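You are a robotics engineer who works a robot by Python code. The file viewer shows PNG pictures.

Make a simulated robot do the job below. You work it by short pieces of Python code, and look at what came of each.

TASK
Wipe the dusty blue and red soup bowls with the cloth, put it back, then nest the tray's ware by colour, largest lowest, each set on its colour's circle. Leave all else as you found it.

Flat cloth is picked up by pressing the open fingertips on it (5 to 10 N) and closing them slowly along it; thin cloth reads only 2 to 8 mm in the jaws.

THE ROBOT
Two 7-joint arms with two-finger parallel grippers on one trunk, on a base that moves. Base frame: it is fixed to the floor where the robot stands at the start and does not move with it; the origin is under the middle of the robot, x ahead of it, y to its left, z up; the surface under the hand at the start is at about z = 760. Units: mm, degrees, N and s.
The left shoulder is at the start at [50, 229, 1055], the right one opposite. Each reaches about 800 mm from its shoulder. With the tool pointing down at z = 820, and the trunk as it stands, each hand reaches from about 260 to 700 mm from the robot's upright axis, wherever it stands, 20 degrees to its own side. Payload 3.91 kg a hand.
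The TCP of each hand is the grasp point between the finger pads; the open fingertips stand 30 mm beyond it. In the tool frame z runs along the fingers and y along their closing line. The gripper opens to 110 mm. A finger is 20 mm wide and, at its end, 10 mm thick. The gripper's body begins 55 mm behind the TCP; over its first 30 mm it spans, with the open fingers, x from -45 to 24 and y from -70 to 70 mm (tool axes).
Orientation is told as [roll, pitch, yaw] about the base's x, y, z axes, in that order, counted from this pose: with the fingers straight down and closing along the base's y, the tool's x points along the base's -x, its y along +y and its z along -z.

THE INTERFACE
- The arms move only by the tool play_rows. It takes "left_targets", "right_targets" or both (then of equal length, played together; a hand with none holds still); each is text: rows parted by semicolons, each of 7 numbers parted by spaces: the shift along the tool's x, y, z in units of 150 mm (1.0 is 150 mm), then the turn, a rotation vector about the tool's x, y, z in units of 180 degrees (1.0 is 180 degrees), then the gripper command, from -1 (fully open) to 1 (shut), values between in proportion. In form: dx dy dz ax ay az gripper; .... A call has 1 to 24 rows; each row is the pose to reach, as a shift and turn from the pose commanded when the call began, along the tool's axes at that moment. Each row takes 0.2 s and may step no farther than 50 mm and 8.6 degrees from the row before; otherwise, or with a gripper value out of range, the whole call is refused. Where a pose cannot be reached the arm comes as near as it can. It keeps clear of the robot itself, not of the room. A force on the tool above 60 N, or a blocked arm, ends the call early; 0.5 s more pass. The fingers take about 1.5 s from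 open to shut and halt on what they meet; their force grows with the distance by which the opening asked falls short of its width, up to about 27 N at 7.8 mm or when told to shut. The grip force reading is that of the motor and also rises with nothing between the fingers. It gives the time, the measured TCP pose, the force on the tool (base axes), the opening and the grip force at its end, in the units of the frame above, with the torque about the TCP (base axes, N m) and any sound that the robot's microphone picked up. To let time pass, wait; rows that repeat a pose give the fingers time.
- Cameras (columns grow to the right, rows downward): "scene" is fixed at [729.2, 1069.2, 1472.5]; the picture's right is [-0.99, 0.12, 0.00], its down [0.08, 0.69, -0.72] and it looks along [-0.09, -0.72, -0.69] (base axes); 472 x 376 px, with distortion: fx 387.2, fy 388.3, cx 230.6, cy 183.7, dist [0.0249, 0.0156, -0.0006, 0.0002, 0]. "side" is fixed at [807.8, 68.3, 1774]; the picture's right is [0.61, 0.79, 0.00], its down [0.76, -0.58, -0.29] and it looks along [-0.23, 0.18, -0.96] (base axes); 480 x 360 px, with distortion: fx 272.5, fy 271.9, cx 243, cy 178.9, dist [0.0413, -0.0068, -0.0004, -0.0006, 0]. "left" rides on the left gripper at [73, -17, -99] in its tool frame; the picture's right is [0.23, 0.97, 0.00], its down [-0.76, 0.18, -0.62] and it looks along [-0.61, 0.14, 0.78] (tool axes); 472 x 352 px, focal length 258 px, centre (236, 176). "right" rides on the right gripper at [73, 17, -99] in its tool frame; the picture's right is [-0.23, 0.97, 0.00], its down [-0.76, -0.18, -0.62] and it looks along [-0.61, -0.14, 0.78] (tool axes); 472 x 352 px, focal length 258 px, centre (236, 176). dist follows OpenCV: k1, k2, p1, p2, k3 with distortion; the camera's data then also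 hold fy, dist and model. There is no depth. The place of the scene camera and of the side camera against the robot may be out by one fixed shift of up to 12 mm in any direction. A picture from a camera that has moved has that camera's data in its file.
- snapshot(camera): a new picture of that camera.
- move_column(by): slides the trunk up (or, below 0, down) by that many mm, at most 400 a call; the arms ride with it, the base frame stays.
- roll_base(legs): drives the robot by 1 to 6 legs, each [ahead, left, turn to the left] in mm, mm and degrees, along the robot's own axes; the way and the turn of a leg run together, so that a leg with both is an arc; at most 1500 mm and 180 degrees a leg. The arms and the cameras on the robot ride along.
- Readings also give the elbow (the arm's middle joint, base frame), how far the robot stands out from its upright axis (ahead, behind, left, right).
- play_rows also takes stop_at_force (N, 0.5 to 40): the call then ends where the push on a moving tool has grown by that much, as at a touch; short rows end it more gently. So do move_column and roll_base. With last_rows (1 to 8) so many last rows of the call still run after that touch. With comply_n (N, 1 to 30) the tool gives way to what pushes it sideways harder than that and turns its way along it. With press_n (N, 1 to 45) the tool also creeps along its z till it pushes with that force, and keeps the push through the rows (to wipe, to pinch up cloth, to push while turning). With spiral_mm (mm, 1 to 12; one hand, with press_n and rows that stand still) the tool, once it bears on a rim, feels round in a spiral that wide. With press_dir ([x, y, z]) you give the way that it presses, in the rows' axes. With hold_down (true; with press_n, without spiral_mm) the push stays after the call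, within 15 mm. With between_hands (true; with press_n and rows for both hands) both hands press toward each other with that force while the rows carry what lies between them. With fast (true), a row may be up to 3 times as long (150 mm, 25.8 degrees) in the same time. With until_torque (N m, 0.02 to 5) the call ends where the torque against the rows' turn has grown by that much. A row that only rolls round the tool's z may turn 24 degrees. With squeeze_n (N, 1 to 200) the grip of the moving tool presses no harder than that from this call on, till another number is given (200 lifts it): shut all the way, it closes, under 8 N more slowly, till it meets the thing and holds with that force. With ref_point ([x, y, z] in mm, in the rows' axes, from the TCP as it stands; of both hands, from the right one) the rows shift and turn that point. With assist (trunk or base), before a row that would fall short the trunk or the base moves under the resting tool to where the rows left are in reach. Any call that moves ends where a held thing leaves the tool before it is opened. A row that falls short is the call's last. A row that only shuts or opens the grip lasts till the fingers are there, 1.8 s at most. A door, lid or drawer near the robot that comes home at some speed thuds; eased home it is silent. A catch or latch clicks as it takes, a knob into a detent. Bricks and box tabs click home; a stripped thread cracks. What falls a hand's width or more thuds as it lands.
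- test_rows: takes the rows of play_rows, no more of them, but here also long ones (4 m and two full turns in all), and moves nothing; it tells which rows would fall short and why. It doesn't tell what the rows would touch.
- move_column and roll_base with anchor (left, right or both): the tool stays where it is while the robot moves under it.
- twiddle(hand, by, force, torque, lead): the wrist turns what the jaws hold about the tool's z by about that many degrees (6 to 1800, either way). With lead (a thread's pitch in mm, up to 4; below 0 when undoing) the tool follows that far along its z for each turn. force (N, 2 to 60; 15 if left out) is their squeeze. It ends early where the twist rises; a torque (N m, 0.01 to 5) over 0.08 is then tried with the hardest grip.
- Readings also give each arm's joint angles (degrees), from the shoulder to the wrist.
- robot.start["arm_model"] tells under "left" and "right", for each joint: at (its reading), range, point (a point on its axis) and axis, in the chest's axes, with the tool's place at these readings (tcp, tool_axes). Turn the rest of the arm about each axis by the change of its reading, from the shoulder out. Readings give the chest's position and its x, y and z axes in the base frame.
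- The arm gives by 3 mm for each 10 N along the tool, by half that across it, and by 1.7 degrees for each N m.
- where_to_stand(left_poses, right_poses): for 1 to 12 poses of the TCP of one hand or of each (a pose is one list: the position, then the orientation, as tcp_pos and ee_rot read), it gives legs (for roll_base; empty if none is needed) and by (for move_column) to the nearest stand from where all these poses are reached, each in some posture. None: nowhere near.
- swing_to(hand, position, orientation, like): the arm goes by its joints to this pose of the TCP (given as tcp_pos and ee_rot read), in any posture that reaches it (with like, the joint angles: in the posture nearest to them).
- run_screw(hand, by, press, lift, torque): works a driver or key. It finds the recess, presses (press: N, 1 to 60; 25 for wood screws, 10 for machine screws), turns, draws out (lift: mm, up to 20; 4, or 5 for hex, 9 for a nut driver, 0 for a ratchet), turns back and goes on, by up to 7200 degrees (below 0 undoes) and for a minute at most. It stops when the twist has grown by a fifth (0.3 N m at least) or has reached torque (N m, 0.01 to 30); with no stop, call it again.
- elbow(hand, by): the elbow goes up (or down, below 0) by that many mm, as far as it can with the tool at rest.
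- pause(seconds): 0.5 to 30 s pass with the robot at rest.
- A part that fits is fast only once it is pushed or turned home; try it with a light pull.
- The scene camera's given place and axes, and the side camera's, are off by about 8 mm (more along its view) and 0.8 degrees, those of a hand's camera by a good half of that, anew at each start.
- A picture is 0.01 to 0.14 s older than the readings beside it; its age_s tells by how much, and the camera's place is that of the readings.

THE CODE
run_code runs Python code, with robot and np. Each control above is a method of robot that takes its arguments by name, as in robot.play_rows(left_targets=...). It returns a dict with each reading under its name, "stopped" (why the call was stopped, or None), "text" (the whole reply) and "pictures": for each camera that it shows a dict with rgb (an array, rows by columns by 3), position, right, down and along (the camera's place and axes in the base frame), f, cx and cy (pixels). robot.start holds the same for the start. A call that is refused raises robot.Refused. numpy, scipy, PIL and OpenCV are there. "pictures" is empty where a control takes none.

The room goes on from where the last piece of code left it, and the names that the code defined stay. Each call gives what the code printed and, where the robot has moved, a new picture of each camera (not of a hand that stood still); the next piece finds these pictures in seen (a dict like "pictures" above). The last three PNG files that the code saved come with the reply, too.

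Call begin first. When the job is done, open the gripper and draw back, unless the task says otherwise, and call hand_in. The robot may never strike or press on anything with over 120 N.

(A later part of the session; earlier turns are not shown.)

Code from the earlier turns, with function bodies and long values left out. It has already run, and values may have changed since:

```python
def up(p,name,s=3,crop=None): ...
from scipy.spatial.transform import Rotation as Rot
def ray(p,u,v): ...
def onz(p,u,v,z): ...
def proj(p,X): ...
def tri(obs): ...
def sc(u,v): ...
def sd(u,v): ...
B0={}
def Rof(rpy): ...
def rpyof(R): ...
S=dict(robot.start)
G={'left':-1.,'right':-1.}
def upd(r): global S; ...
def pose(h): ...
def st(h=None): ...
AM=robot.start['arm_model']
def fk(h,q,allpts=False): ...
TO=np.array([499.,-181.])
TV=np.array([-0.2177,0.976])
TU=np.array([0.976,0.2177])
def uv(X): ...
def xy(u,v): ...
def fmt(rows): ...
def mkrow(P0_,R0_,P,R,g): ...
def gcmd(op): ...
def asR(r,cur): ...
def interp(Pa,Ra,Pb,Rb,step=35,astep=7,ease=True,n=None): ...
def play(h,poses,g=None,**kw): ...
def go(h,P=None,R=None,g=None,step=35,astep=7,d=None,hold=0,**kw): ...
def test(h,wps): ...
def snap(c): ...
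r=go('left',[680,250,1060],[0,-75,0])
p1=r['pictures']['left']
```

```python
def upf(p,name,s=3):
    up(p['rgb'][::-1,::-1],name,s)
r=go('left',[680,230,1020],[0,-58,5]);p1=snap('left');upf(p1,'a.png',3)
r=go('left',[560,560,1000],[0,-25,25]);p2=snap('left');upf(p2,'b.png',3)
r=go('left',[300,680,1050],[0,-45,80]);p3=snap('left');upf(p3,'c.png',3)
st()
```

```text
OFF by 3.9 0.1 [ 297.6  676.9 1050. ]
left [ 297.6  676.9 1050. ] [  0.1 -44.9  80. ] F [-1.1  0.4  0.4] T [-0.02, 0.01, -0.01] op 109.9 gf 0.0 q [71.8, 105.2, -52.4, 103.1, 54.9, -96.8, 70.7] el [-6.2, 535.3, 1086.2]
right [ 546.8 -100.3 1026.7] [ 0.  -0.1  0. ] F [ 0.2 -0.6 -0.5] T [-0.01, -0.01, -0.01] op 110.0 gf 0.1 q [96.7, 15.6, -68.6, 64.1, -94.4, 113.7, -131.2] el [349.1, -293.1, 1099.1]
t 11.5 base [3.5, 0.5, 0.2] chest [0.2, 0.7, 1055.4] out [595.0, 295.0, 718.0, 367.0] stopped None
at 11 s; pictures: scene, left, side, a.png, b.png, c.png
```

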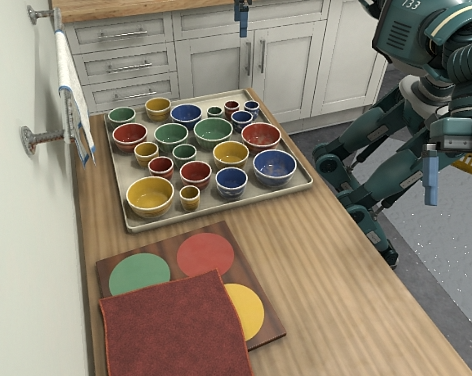

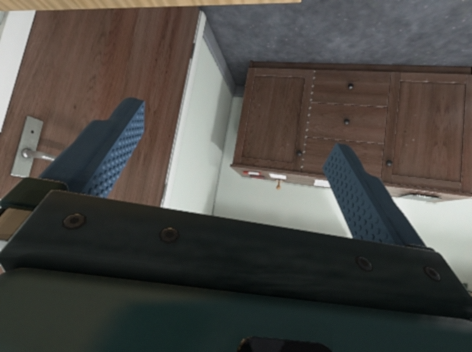

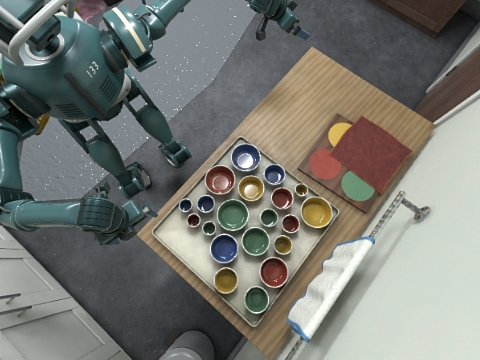

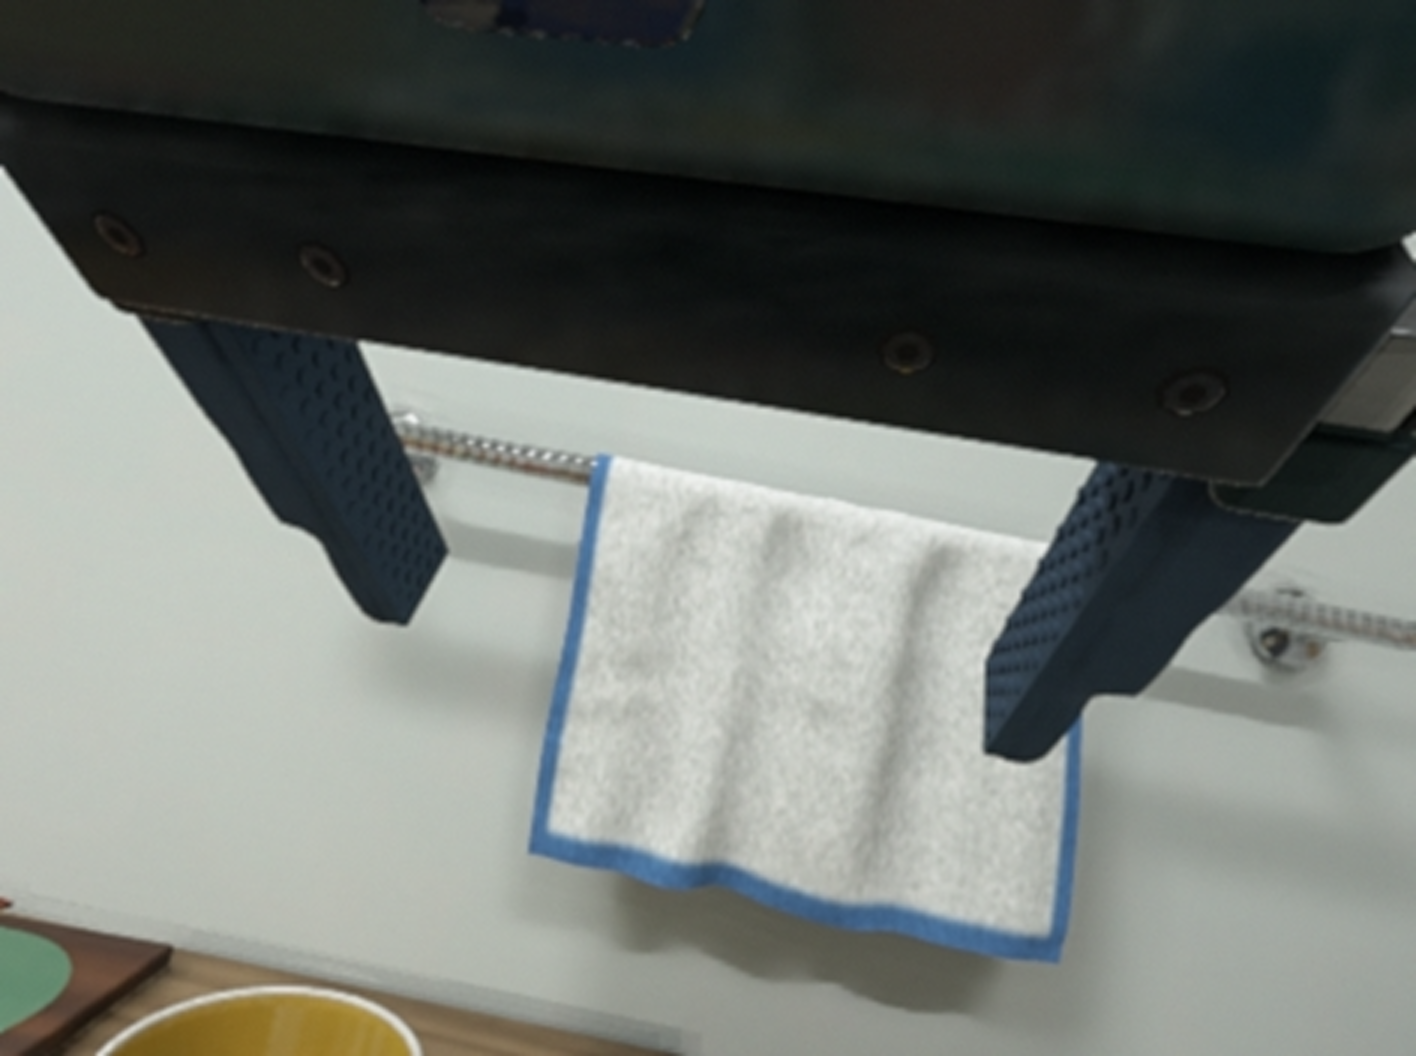

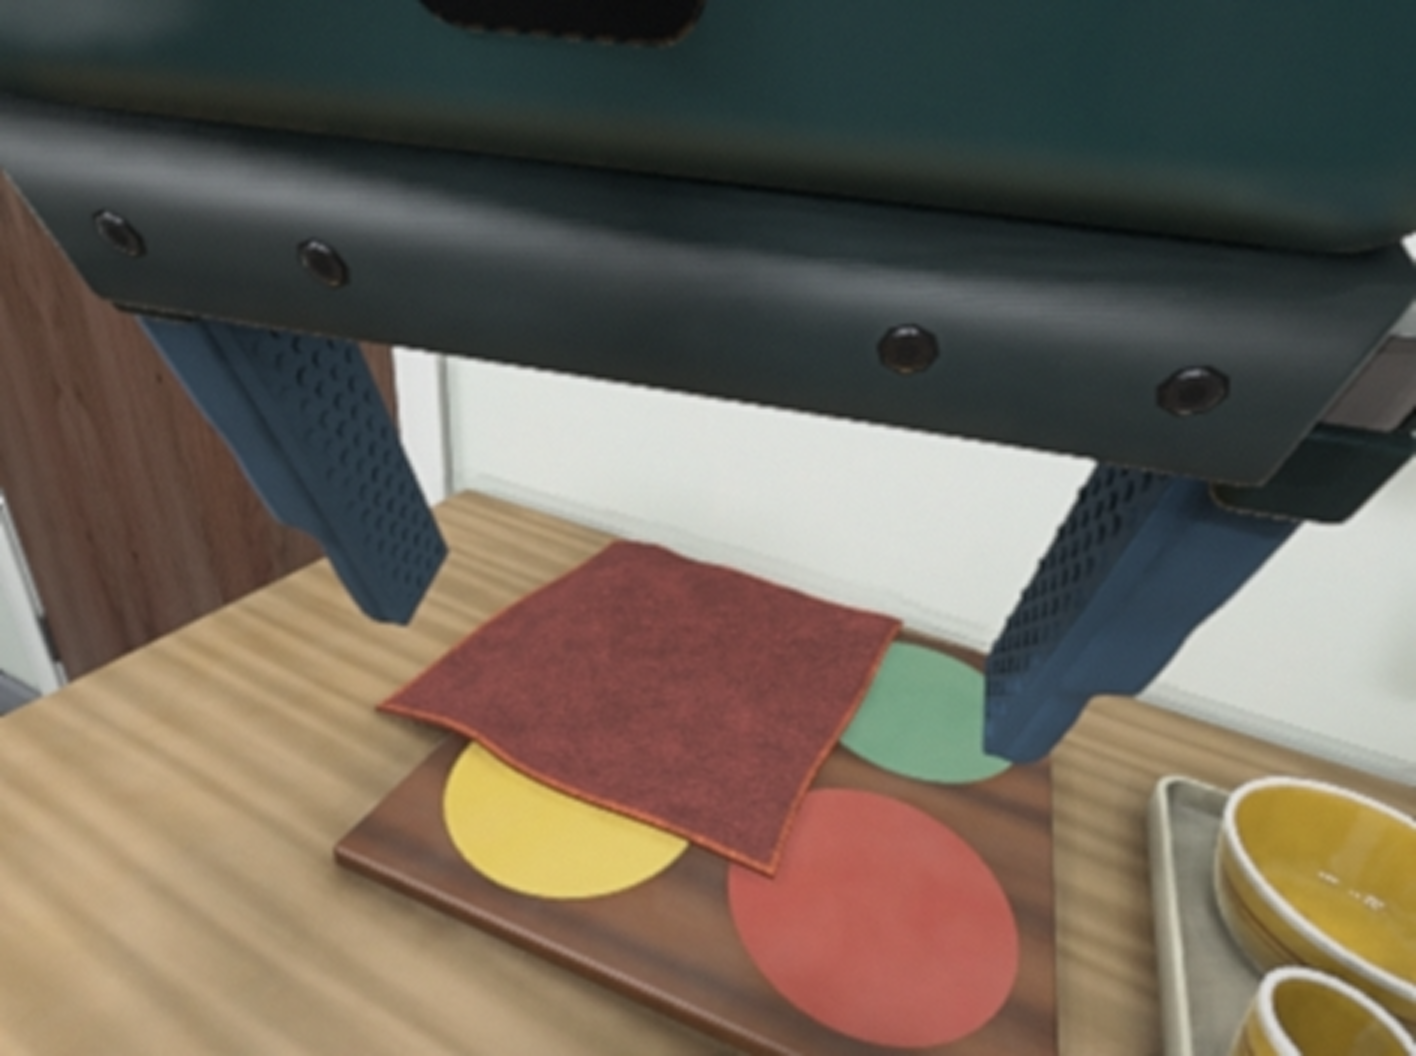

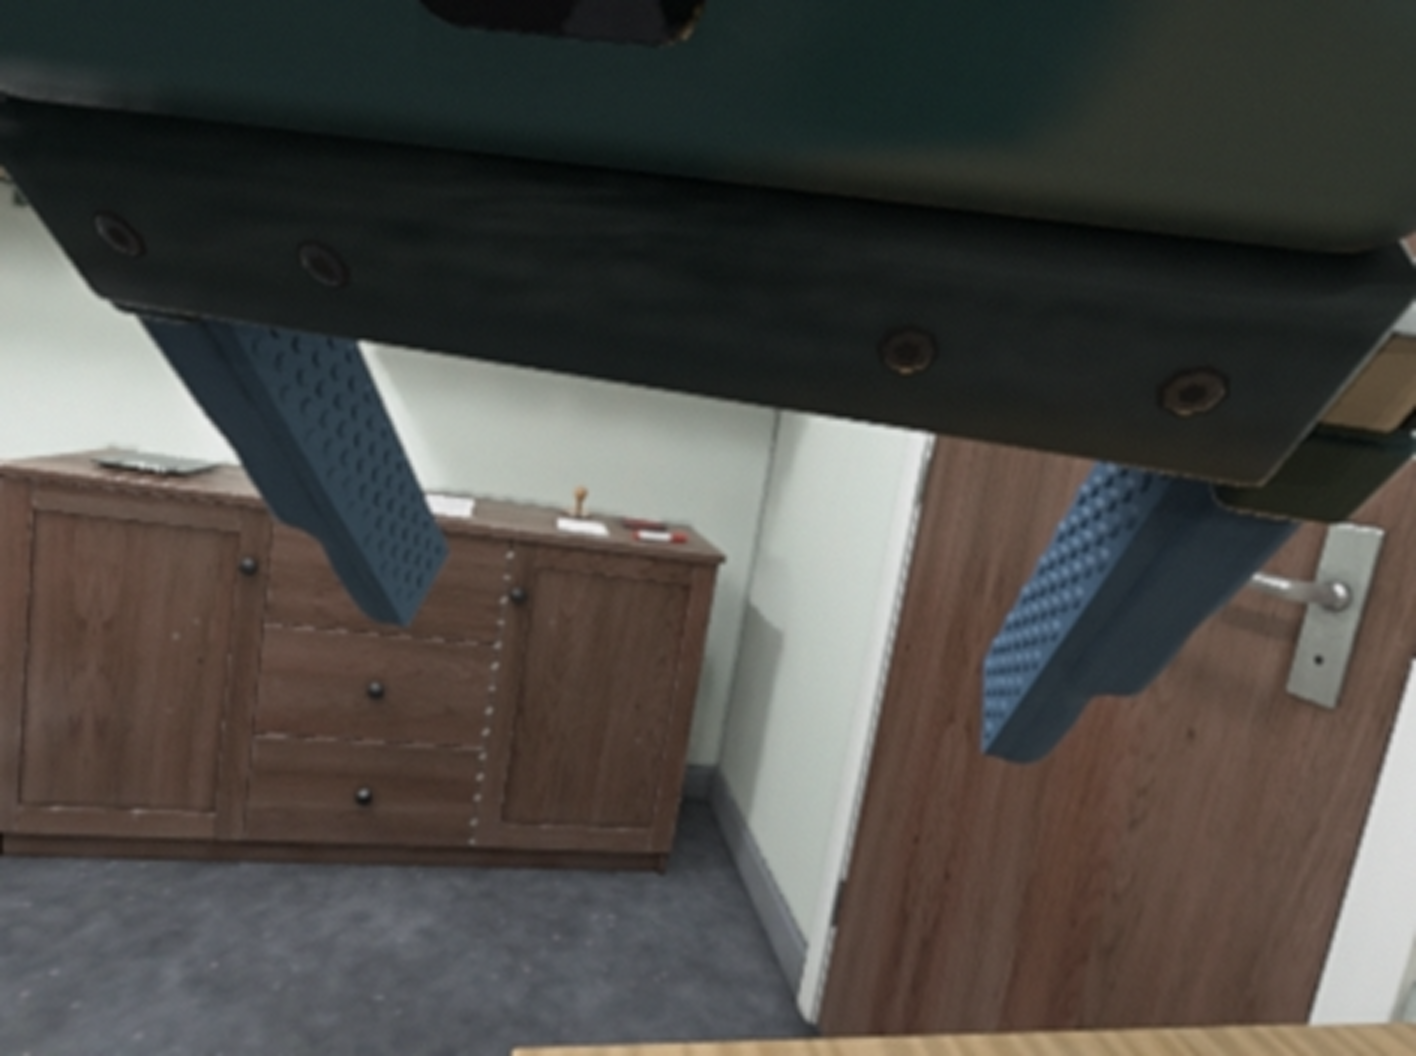

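```python
VIEWS=[('left',p1),('left',p2)]
print(test('left',[([260,600,950],[0,0,30]),([260,600,950],[0,0,-80])])['text'])
go('left',[260,600,950],[0,0,30]);go('left',[260,600,950],[0,0,-80]);pa=snap('left');upf(pa,'a.png',3);st('left')
go('left',[200,560,950],[0,0,-110]);pb=snap('left');upf(pb,'b.png',3);st('left')
```

```text
every row is in reach
OFF by 4.7 0.3 [262.7 603.9 950.1]
left [258.4 598.1 950.1] [  0.2   0.1 -80. ] F [ 0.1  0.4 -0.4] T [-0.02, 0.02, 0.04] op 109.9 gf 0.0 q [72.6, 109.3, -62.6, 97.3, 97.0, -100.0, -89.9] el [-26.6, 524.7, 1086.8]
t 18.3 base [3.5, 0.5, 0.2] chest [0.7, -0.4, 1049.2] out [595.0, 295.0, 695.0, 366.0] stopped None
left [200.7 560.3 949.8] [  -0.1    0.3 -109.7] F [ 0.1 -0.2 -0.6] T [0.01, 0.03, 0.05] op 109.9 gf 0.1 q [76.0, 121.6, -66.2, 112.1, 101.1, -98.1, -116.9] el [-92.3, 503.8, 1091.9]
t 20.0 base [3.5, 0.5, 0.2] chest [0.6, -0.5, 1049.2] out [595.0, 295.0, 659.0, 366.0] stopped None
at 20 s; pictures: scene, left, side, a.png, b.png
```

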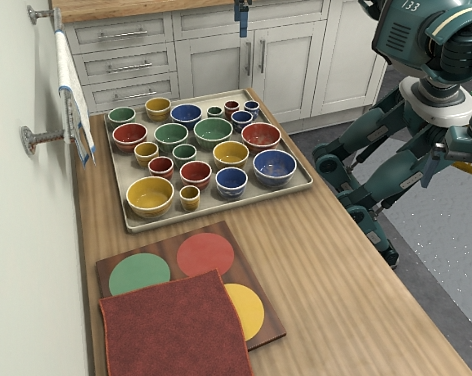

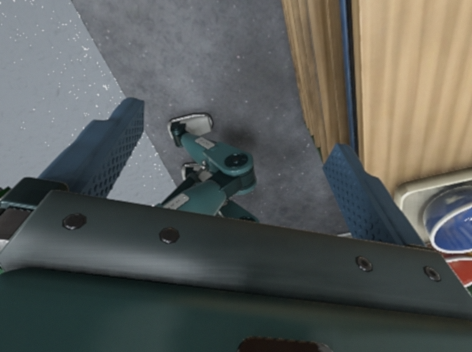

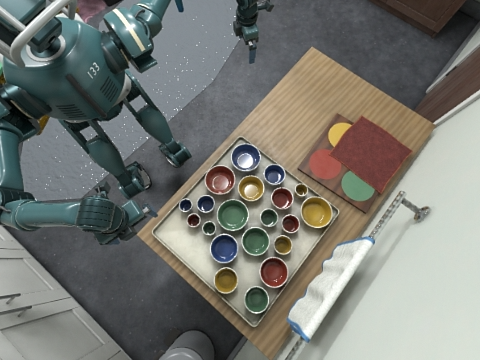

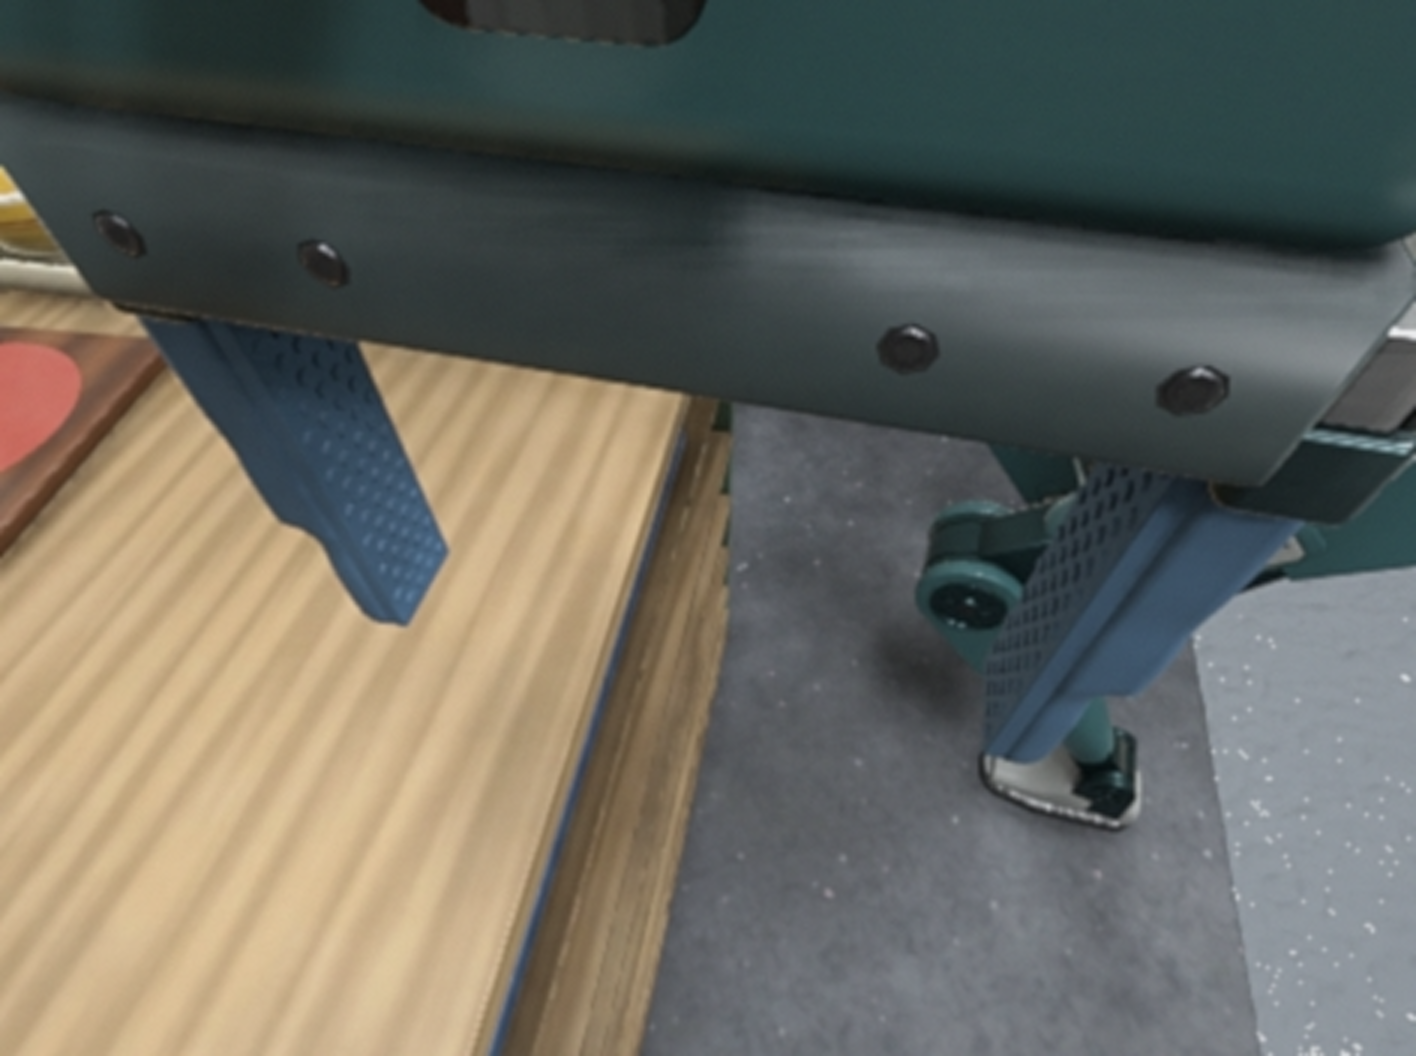

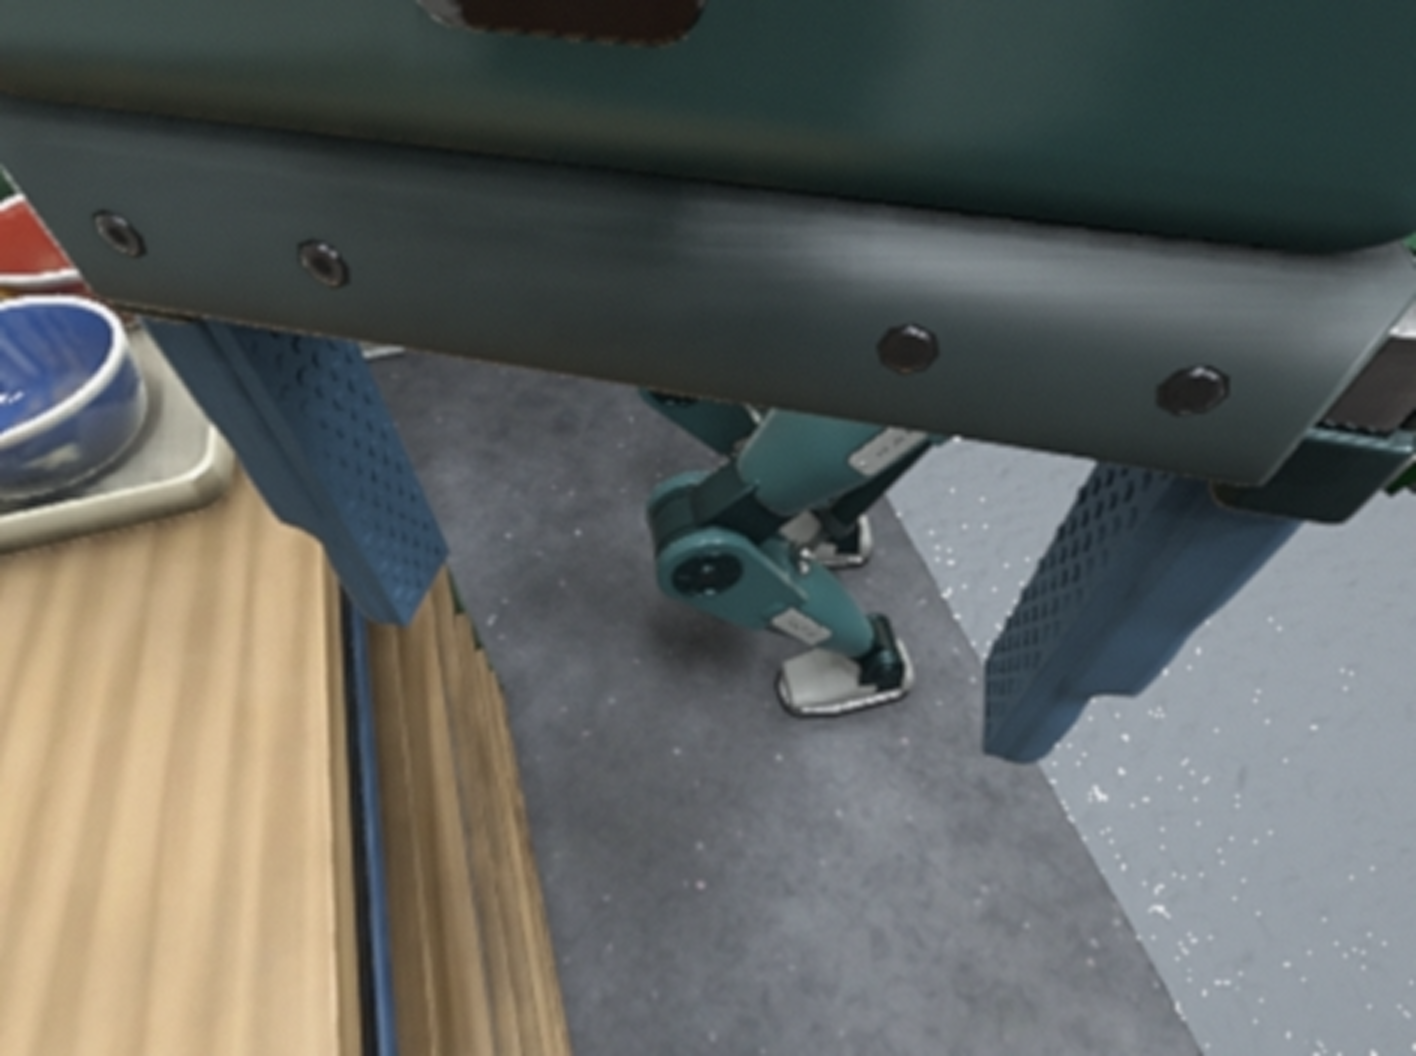

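```python
def fl(p,u,v,s=3): # coords in flipped upscaled hand picture
    H,W=p['rgb'].shape[:2]; return (p,W-1-((u+.5)/s-.5),H-1-((v+.5)/s-.5))
print('knee outer hub',*tri([fl(pa,968,602),fl(pb,706,574),sc(1075,645)]))
print('toe',onz(*fl(pb,778,690),10),'heel',onz(*fl(pb,912,680),10),'side',onz(*fl(pb,840,714),10))
for u,v in [(640,1050),(700,780),(730,560)]:
    print([uv(onz(*fl(pa,u,v),z)) for z in (50,150,300,450,600)])
for u,v in [(570,1050),(520,760),(480,650)]:
    print([uv(onz(*fl(pb,u,v),z)) for z in (50,150,300,450,600)])
print('edge',uv(onz(*fl(pa,478,1050),745)),uv(onz(*fl(pa,688,400),745)),uv(onz(*fl(pb,340,1050),745)),uv(onz(*fl(pb,325,560),745)))
print('cam',uv(pa['position']),uv(pb['position']))
go('left',[260,600,1000],[0,0,0]);go('left',[100,750,1050],[0,-30,120]);pc=snap('left');upf(pc,'a.png',3);st('left')
print(test('left',[([0,750,1050],[0,-30,175])])['text'])
```

```text
knee outer hub [159.5 197.9 421.5] [1.7, 2.8, 1.2]
toe [ 45.1 134.6  10. ] heel [-154.5  141.6   10. ] side [-36.8 182.   10. ]
[array([  8.3, 824.7]), array([ -0.4, 831. ]), array([-13.5, 840.4]), array([-26.6, 849.9]), array([-39.7, 859.3])]
[array([  0.5, 524.4]), array([ -7.4, 560.7]), array([-19.4, 615.2]), array([-31.3, 669.7]), array([-43.2, 724.2])]
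[array([ 20.7, 166.1]), array([ 10.7, 238.2]), array([ -4.2, 346.5]), array([-19.2, 454.7]), array([-34.1, 562.9])]
[array([  8. , 740.6]), array([ -3.2, 752.4]), array([-20.2, 770.1]), array([-37.1, 787.8]), array([-54. , 805.5])]
[array([ -1.6, 405.5]), array([-11.9, 450.9]), array([-27.4, 518.9]), array([-42.9, 586.9]), array([-58.4, 655. ])]
[array([ 22.4, 222.2]), array([  9.6, 285.9]), array([ -9.4, 381.5]), array([-28.5, 477.1]), array([-47.6, 572.7])]
edge [ -0.1 878.2] [ -5.7 559. ] [  0.3 797.9] [ -3.2 591.1]
cam [-78.9 887.7] [-104.6  858.4]
left [  99.1  748.  1050.5] [ -0.2 -30.  120.3] F [ 0.4  0.3 -0.2] T [0.01, 0.01, 0.05] op 109.9 gf 0.1 q [48.5, 130.6, -53.9, 84.8, 85.6, -90.3, 82.5] el [-86.4, 472.0, 1185.7]
t 28.3 base [3.5, 0.5, 0.2] chest [-0.5, 0.5, 1049.2] out [595.0, 295.0, 802.0, 366.0] stopped None
every row is in reach
at 28 s; pictures: scene, left, side, a.png
```

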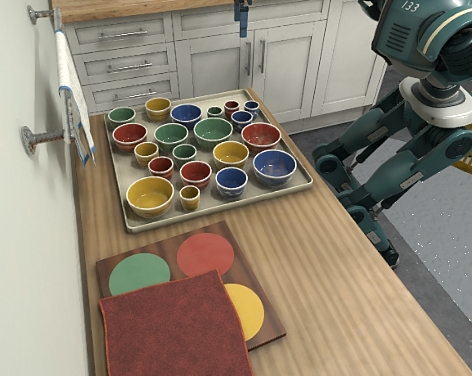

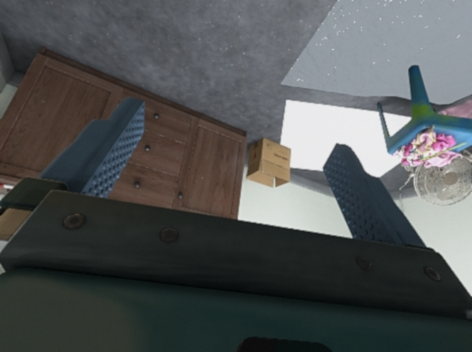

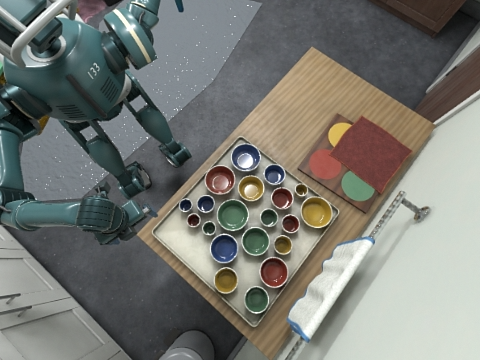

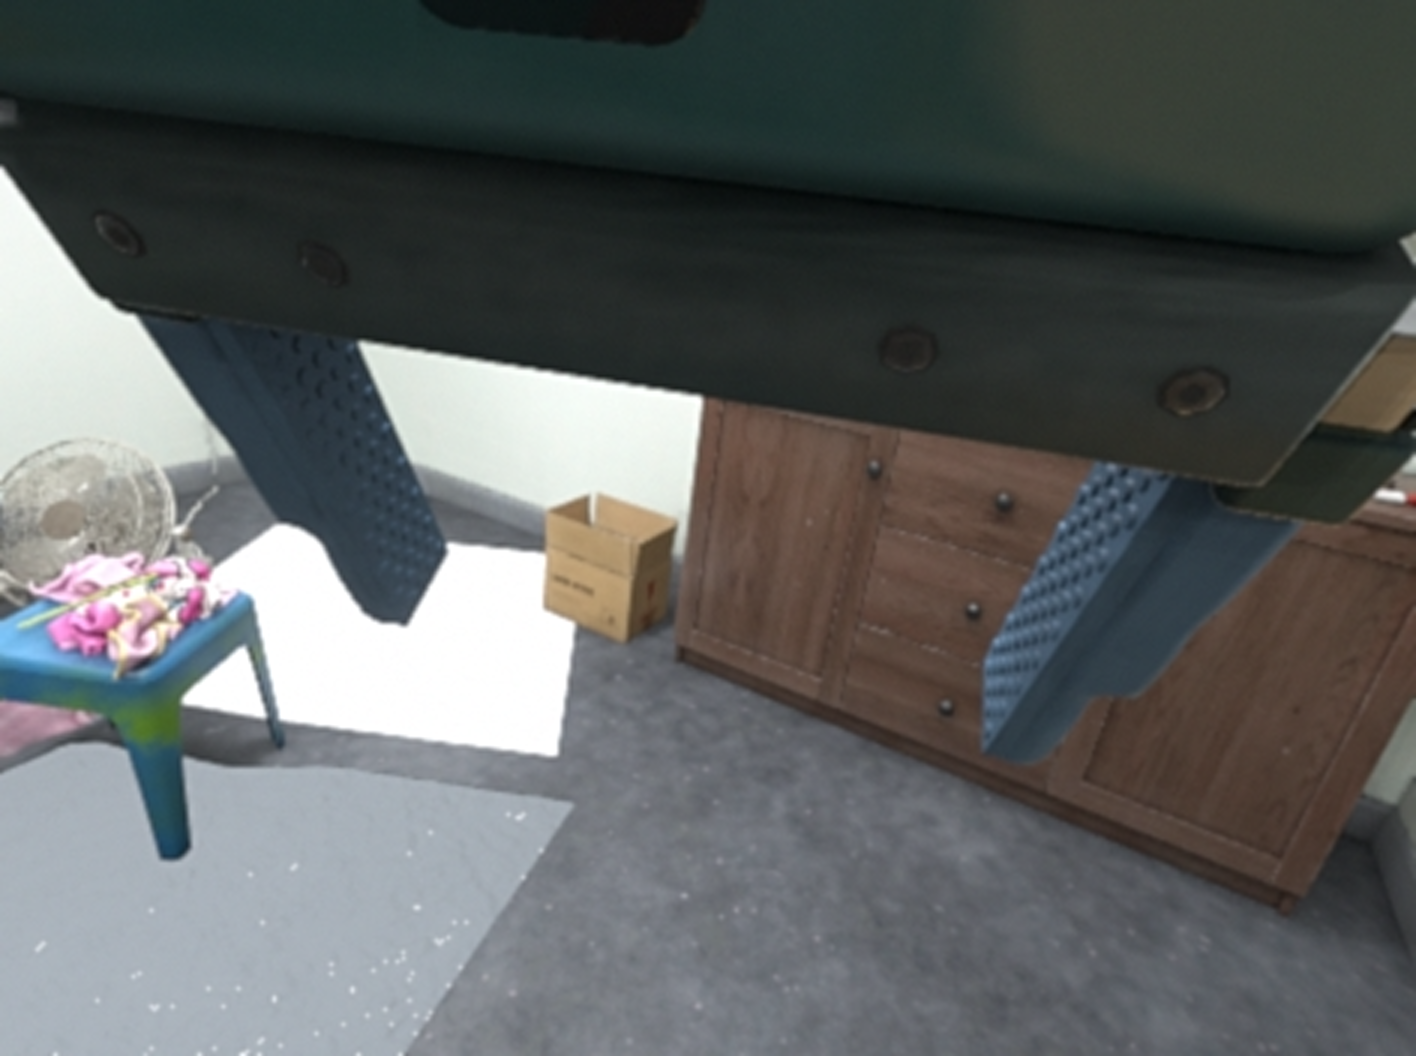

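```python
print('chair leg',uv(onz(*fl(pc,172,855),0)),'cab',uv(onz(*sc(870,405),0)),uv(onz(*sc(1090,372),0)),'basket',uv(onz(*sc(1400,510),50)),'bin',uv(onz(*sd(310,1500),300)))
TH=12.57
def base(): return np.array(S['robot x, y, heading'],float)
def goto(u,v,rel,turn_first=False,**kw):
    """rel: heading against the table normal"""
    b=base();t=xy(u,v);hd=TH+rel;dth=(hd-b[2]+180)%360-180
    a=np.radians(hd if turn_first else b[2]);d=t-b[:2]
    leg=[float(d[0]*np.cos(a)+d[1]*np.sin(a)),float(-d[0]*np.sin(a)+d[1]*np.cos(a)),0.]
    legs=[leg] if np.hypot(*d)>3 else []
    if abs(dth)>1.5: legs=([[0,0,float(dth)]]+legs) if turn_first else (legs+[[0,0,float(dth)]])
    if not legs: return
    r=upd(robot.roll_base(legs=legs,**kw));b=base()
    print('base uv',uv(b),'rel',round(b[2]-TH,1),r['stopped'])
    return r
go('left',[300,600,1000],[0,0,40]);go('left',[420,330,980],[0,0,0])
go('right',[430,-150,980],[0,0,0])
r=goto(-330,330,0);print(r['text'])
```

```text
chair leg [-1293.8  1390.5] cab [-517.2 -573.9] [-1018.1  -520.8] basket [-1246.5    97.3] bin [ 367.5 -221.8]
base uv [-332.5  325.4] rel -0.2 None
time_s: 38.5
left_tcp_pos: [443.5, 480.0, 982.9]
left_ee_rot: [-0.5, 0.1, 12.4]
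left_force: [-0.2, -0.2, 0.6]
left_torque: [-0.03, -0.05, 0.0]
left_opening: 109.9
left_grasp_force: 0.0
left_joint angles: [-27.1, 128.1, 29.4, 105.0, 122.2, -78.7, 30.3]
left_elbow: [158.2, 557.8, 1219.9]
right_tcp_pos: [554.3, 14.7, 979.0]
right_ee_rot: [0.1, 0.0, 12.4]
right_force: [0.4, 0.0, -0.1]
right_torque: [0.01, 0.01, 0.0]
right_opening: 110.0
right_grasp_force: 0.0
right_joint angles: [102.9, 39.6, -84.4, 104.4, -76.7, 100.8, -113.4]
right_elbow: [478.2, -268.9, 1107.3]
trunk travel left (down, up): [-271.0, 232.0]
robot x, y, heading: [103.6, 64.2, 12.4]
stands out: [474.0, 295.0, 541.0, 473.0]
chest position: [103.4, 67.8, 1051.9]
chest axes: [[0.9768, 0.2141, -0.0001], [-0.2141, 0.9768, -0.0001], [0.0, 0.0002, 1.0]]
at 39 s; pictures: scene, right, left, side
```

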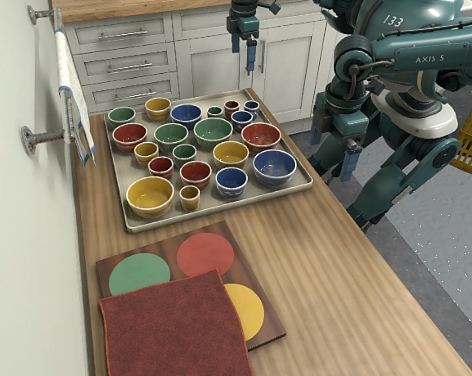

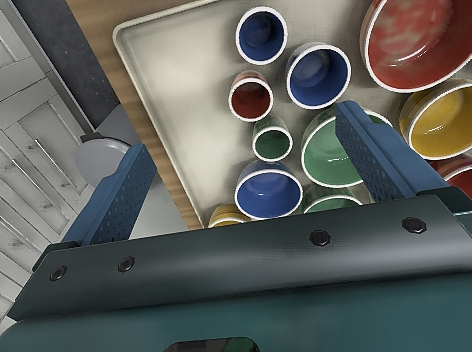

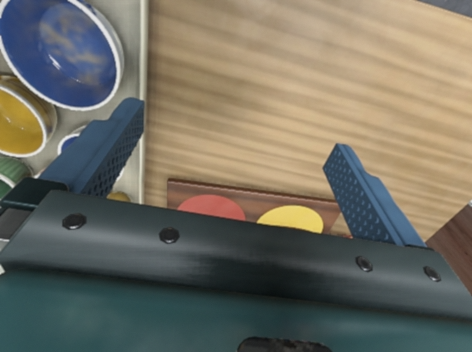

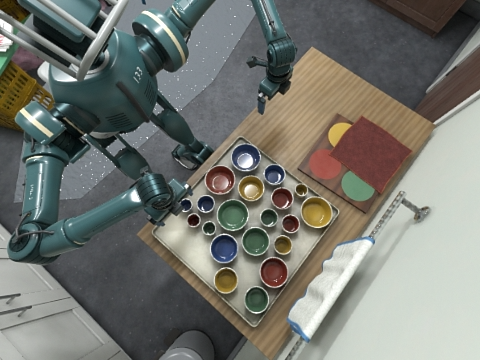

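```python
def T(u,v,z): return np.array([*xy(u,v),z])
def Y(yaw,pitch=0,roll=0): # yaw against the table normal
    return Rof([roll,pitch,TH+yaw])
def view(h,P,R,store=True):
    go(h,P,R,hold=2);p=snap(h);p['tcp']=pose(h)
    if store: VIEWS.append((h,p))
    return p
r=upd(robot.elbow(hand='left',by=-150));st('left')
go('right',T(60,20,980),Y(0))
VIEWS=[]
L=[]
for (u,v,z,yw,pt) in [(120,470,900,0,15),(100,330,930,0,10),(200,400,950,-30,10),(200,500,930,-60,0),(230,330,950,20,0),(200,300,920,60,0),(260,480,900,0,0)]:
    L.append(view('left',T(u,v,z),Y(yw,pt)))
go('left',T(100,700,980),Y(0));st('left')
def mosaic(ps,name,cols=3,s=1.0,flip=True,crop=None):
    ims=[(p['rgb'] if isinstance(p,dict) else p) for p in ps]
    if crop: ims=[i[crop[1]:crop[3],crop[0]:crop[2]] for i in ims]
    if flip: ims=[i[::-1,::-1] for i in ims]
    while len(ims)%cols: ims.append(np.zeros_like(ims[0]))
    im=np.vstack([np.hstack(ims[i:i+cols]) for i in range(0,len(ims),cols)])
    up(im,name,s)
mosaic(L,'a.png',3,1.2,crop=(0,0,472,260))
Rr=[]
for (u,v,z,yw,pt) in [(120,200,920,0,10),(100,340,890,0,15),(110,470,890,0,15),(200,250,950,40,10),(200,150,930,70,0),(250,300,950,-30,0),(260,150,900,0,0),(200,420,930,-50,0)]:
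    Rr.append(view('right',T(u,v,z),Y(yw,pt)))
go('right',T(40,-20,980),Y(0));st('right')
mosaic(Rr,'b.png',3,1.2,crop=(0,0,472,260))
mosaic(Rr[1:3],'c.png',1,3,crop=(60,0,412,200))
```

```text
left [443.2 480.5 982.7] [-0.5  0.1 12.5] F [0.3 0.  0.1] T [-0.02, -0.02, -0.01] op 109.9 gf 0.0 q [-63.0, 114.3, 79.4, 104.8, 104.7, -100.6, 39.6] el [176.1, 601.1, 1111.8]
t 40.1 base [103.6, 64.2, 12.4] chest [103.4, 67.9, 1049.0] out [474.0, 295.0, 569.0, 473.0] stopped None
OFF by 19.9 1.4 [507.9 321.3 907.5]
OFF by 158.4 3.5 [506.5 318.6 907.9]
OFF by 127.6 29.8 [506.6 319.4 907.9]
OFF by 77.3 53.7 [514.9 324.3 912.2]
OFF by 192.6 29.2 [516.3 322.7 911.6]
OFF by 203.0 67.4 [514.6 323.  913. ]
OFF by 133.6 12.5 [517.2 322.3 913.8]
left [445.5 523.5 979.7] [ 0.   0.1 12.5] F [-0.2  0.1  0.1] T [0.01, 0.0, 0.03] op 109.9 gf 0.1 q [-42.3, 116.0, 50.6, 99.7, 109.6, -91.8, 29.2] el [150.4, 589.6, 1151.1]
t 49.2 base [103.6, 64.2, 12.4] chest [102.7, 68.9, 1051.0] out [478.0, 295.0, 570.0, 572.0] stopped None
OFF by 3.8 0.2 [522.5 168.9 889.1]
OFF by 3.1 0.2 [639.2 109.5 950.5]
OFF by 89.1 27.6 [643.3  94.4 947.6]
right [ 541.3 -192.8  981.5] [ 0.  -0.2 12.7] F [ 0.  -0.5 -0.6] T [0.0, -0.02, 0.03] op 110.0 gf 0.0 q [98.4, 74.8, -76.9, 114.6, -78.8, 108.2, -138.4] el [359.2, -410.3, 1075.9]
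t 69.6 base [103.6, 64.2, 12.4] chest [103.4, 68.8, 1055.4] out [476.0, 295.0, 572.0, 588.0] stopped None
at 70 s; pictures: scene, right, left, side, a.png, b.png, c.png
```

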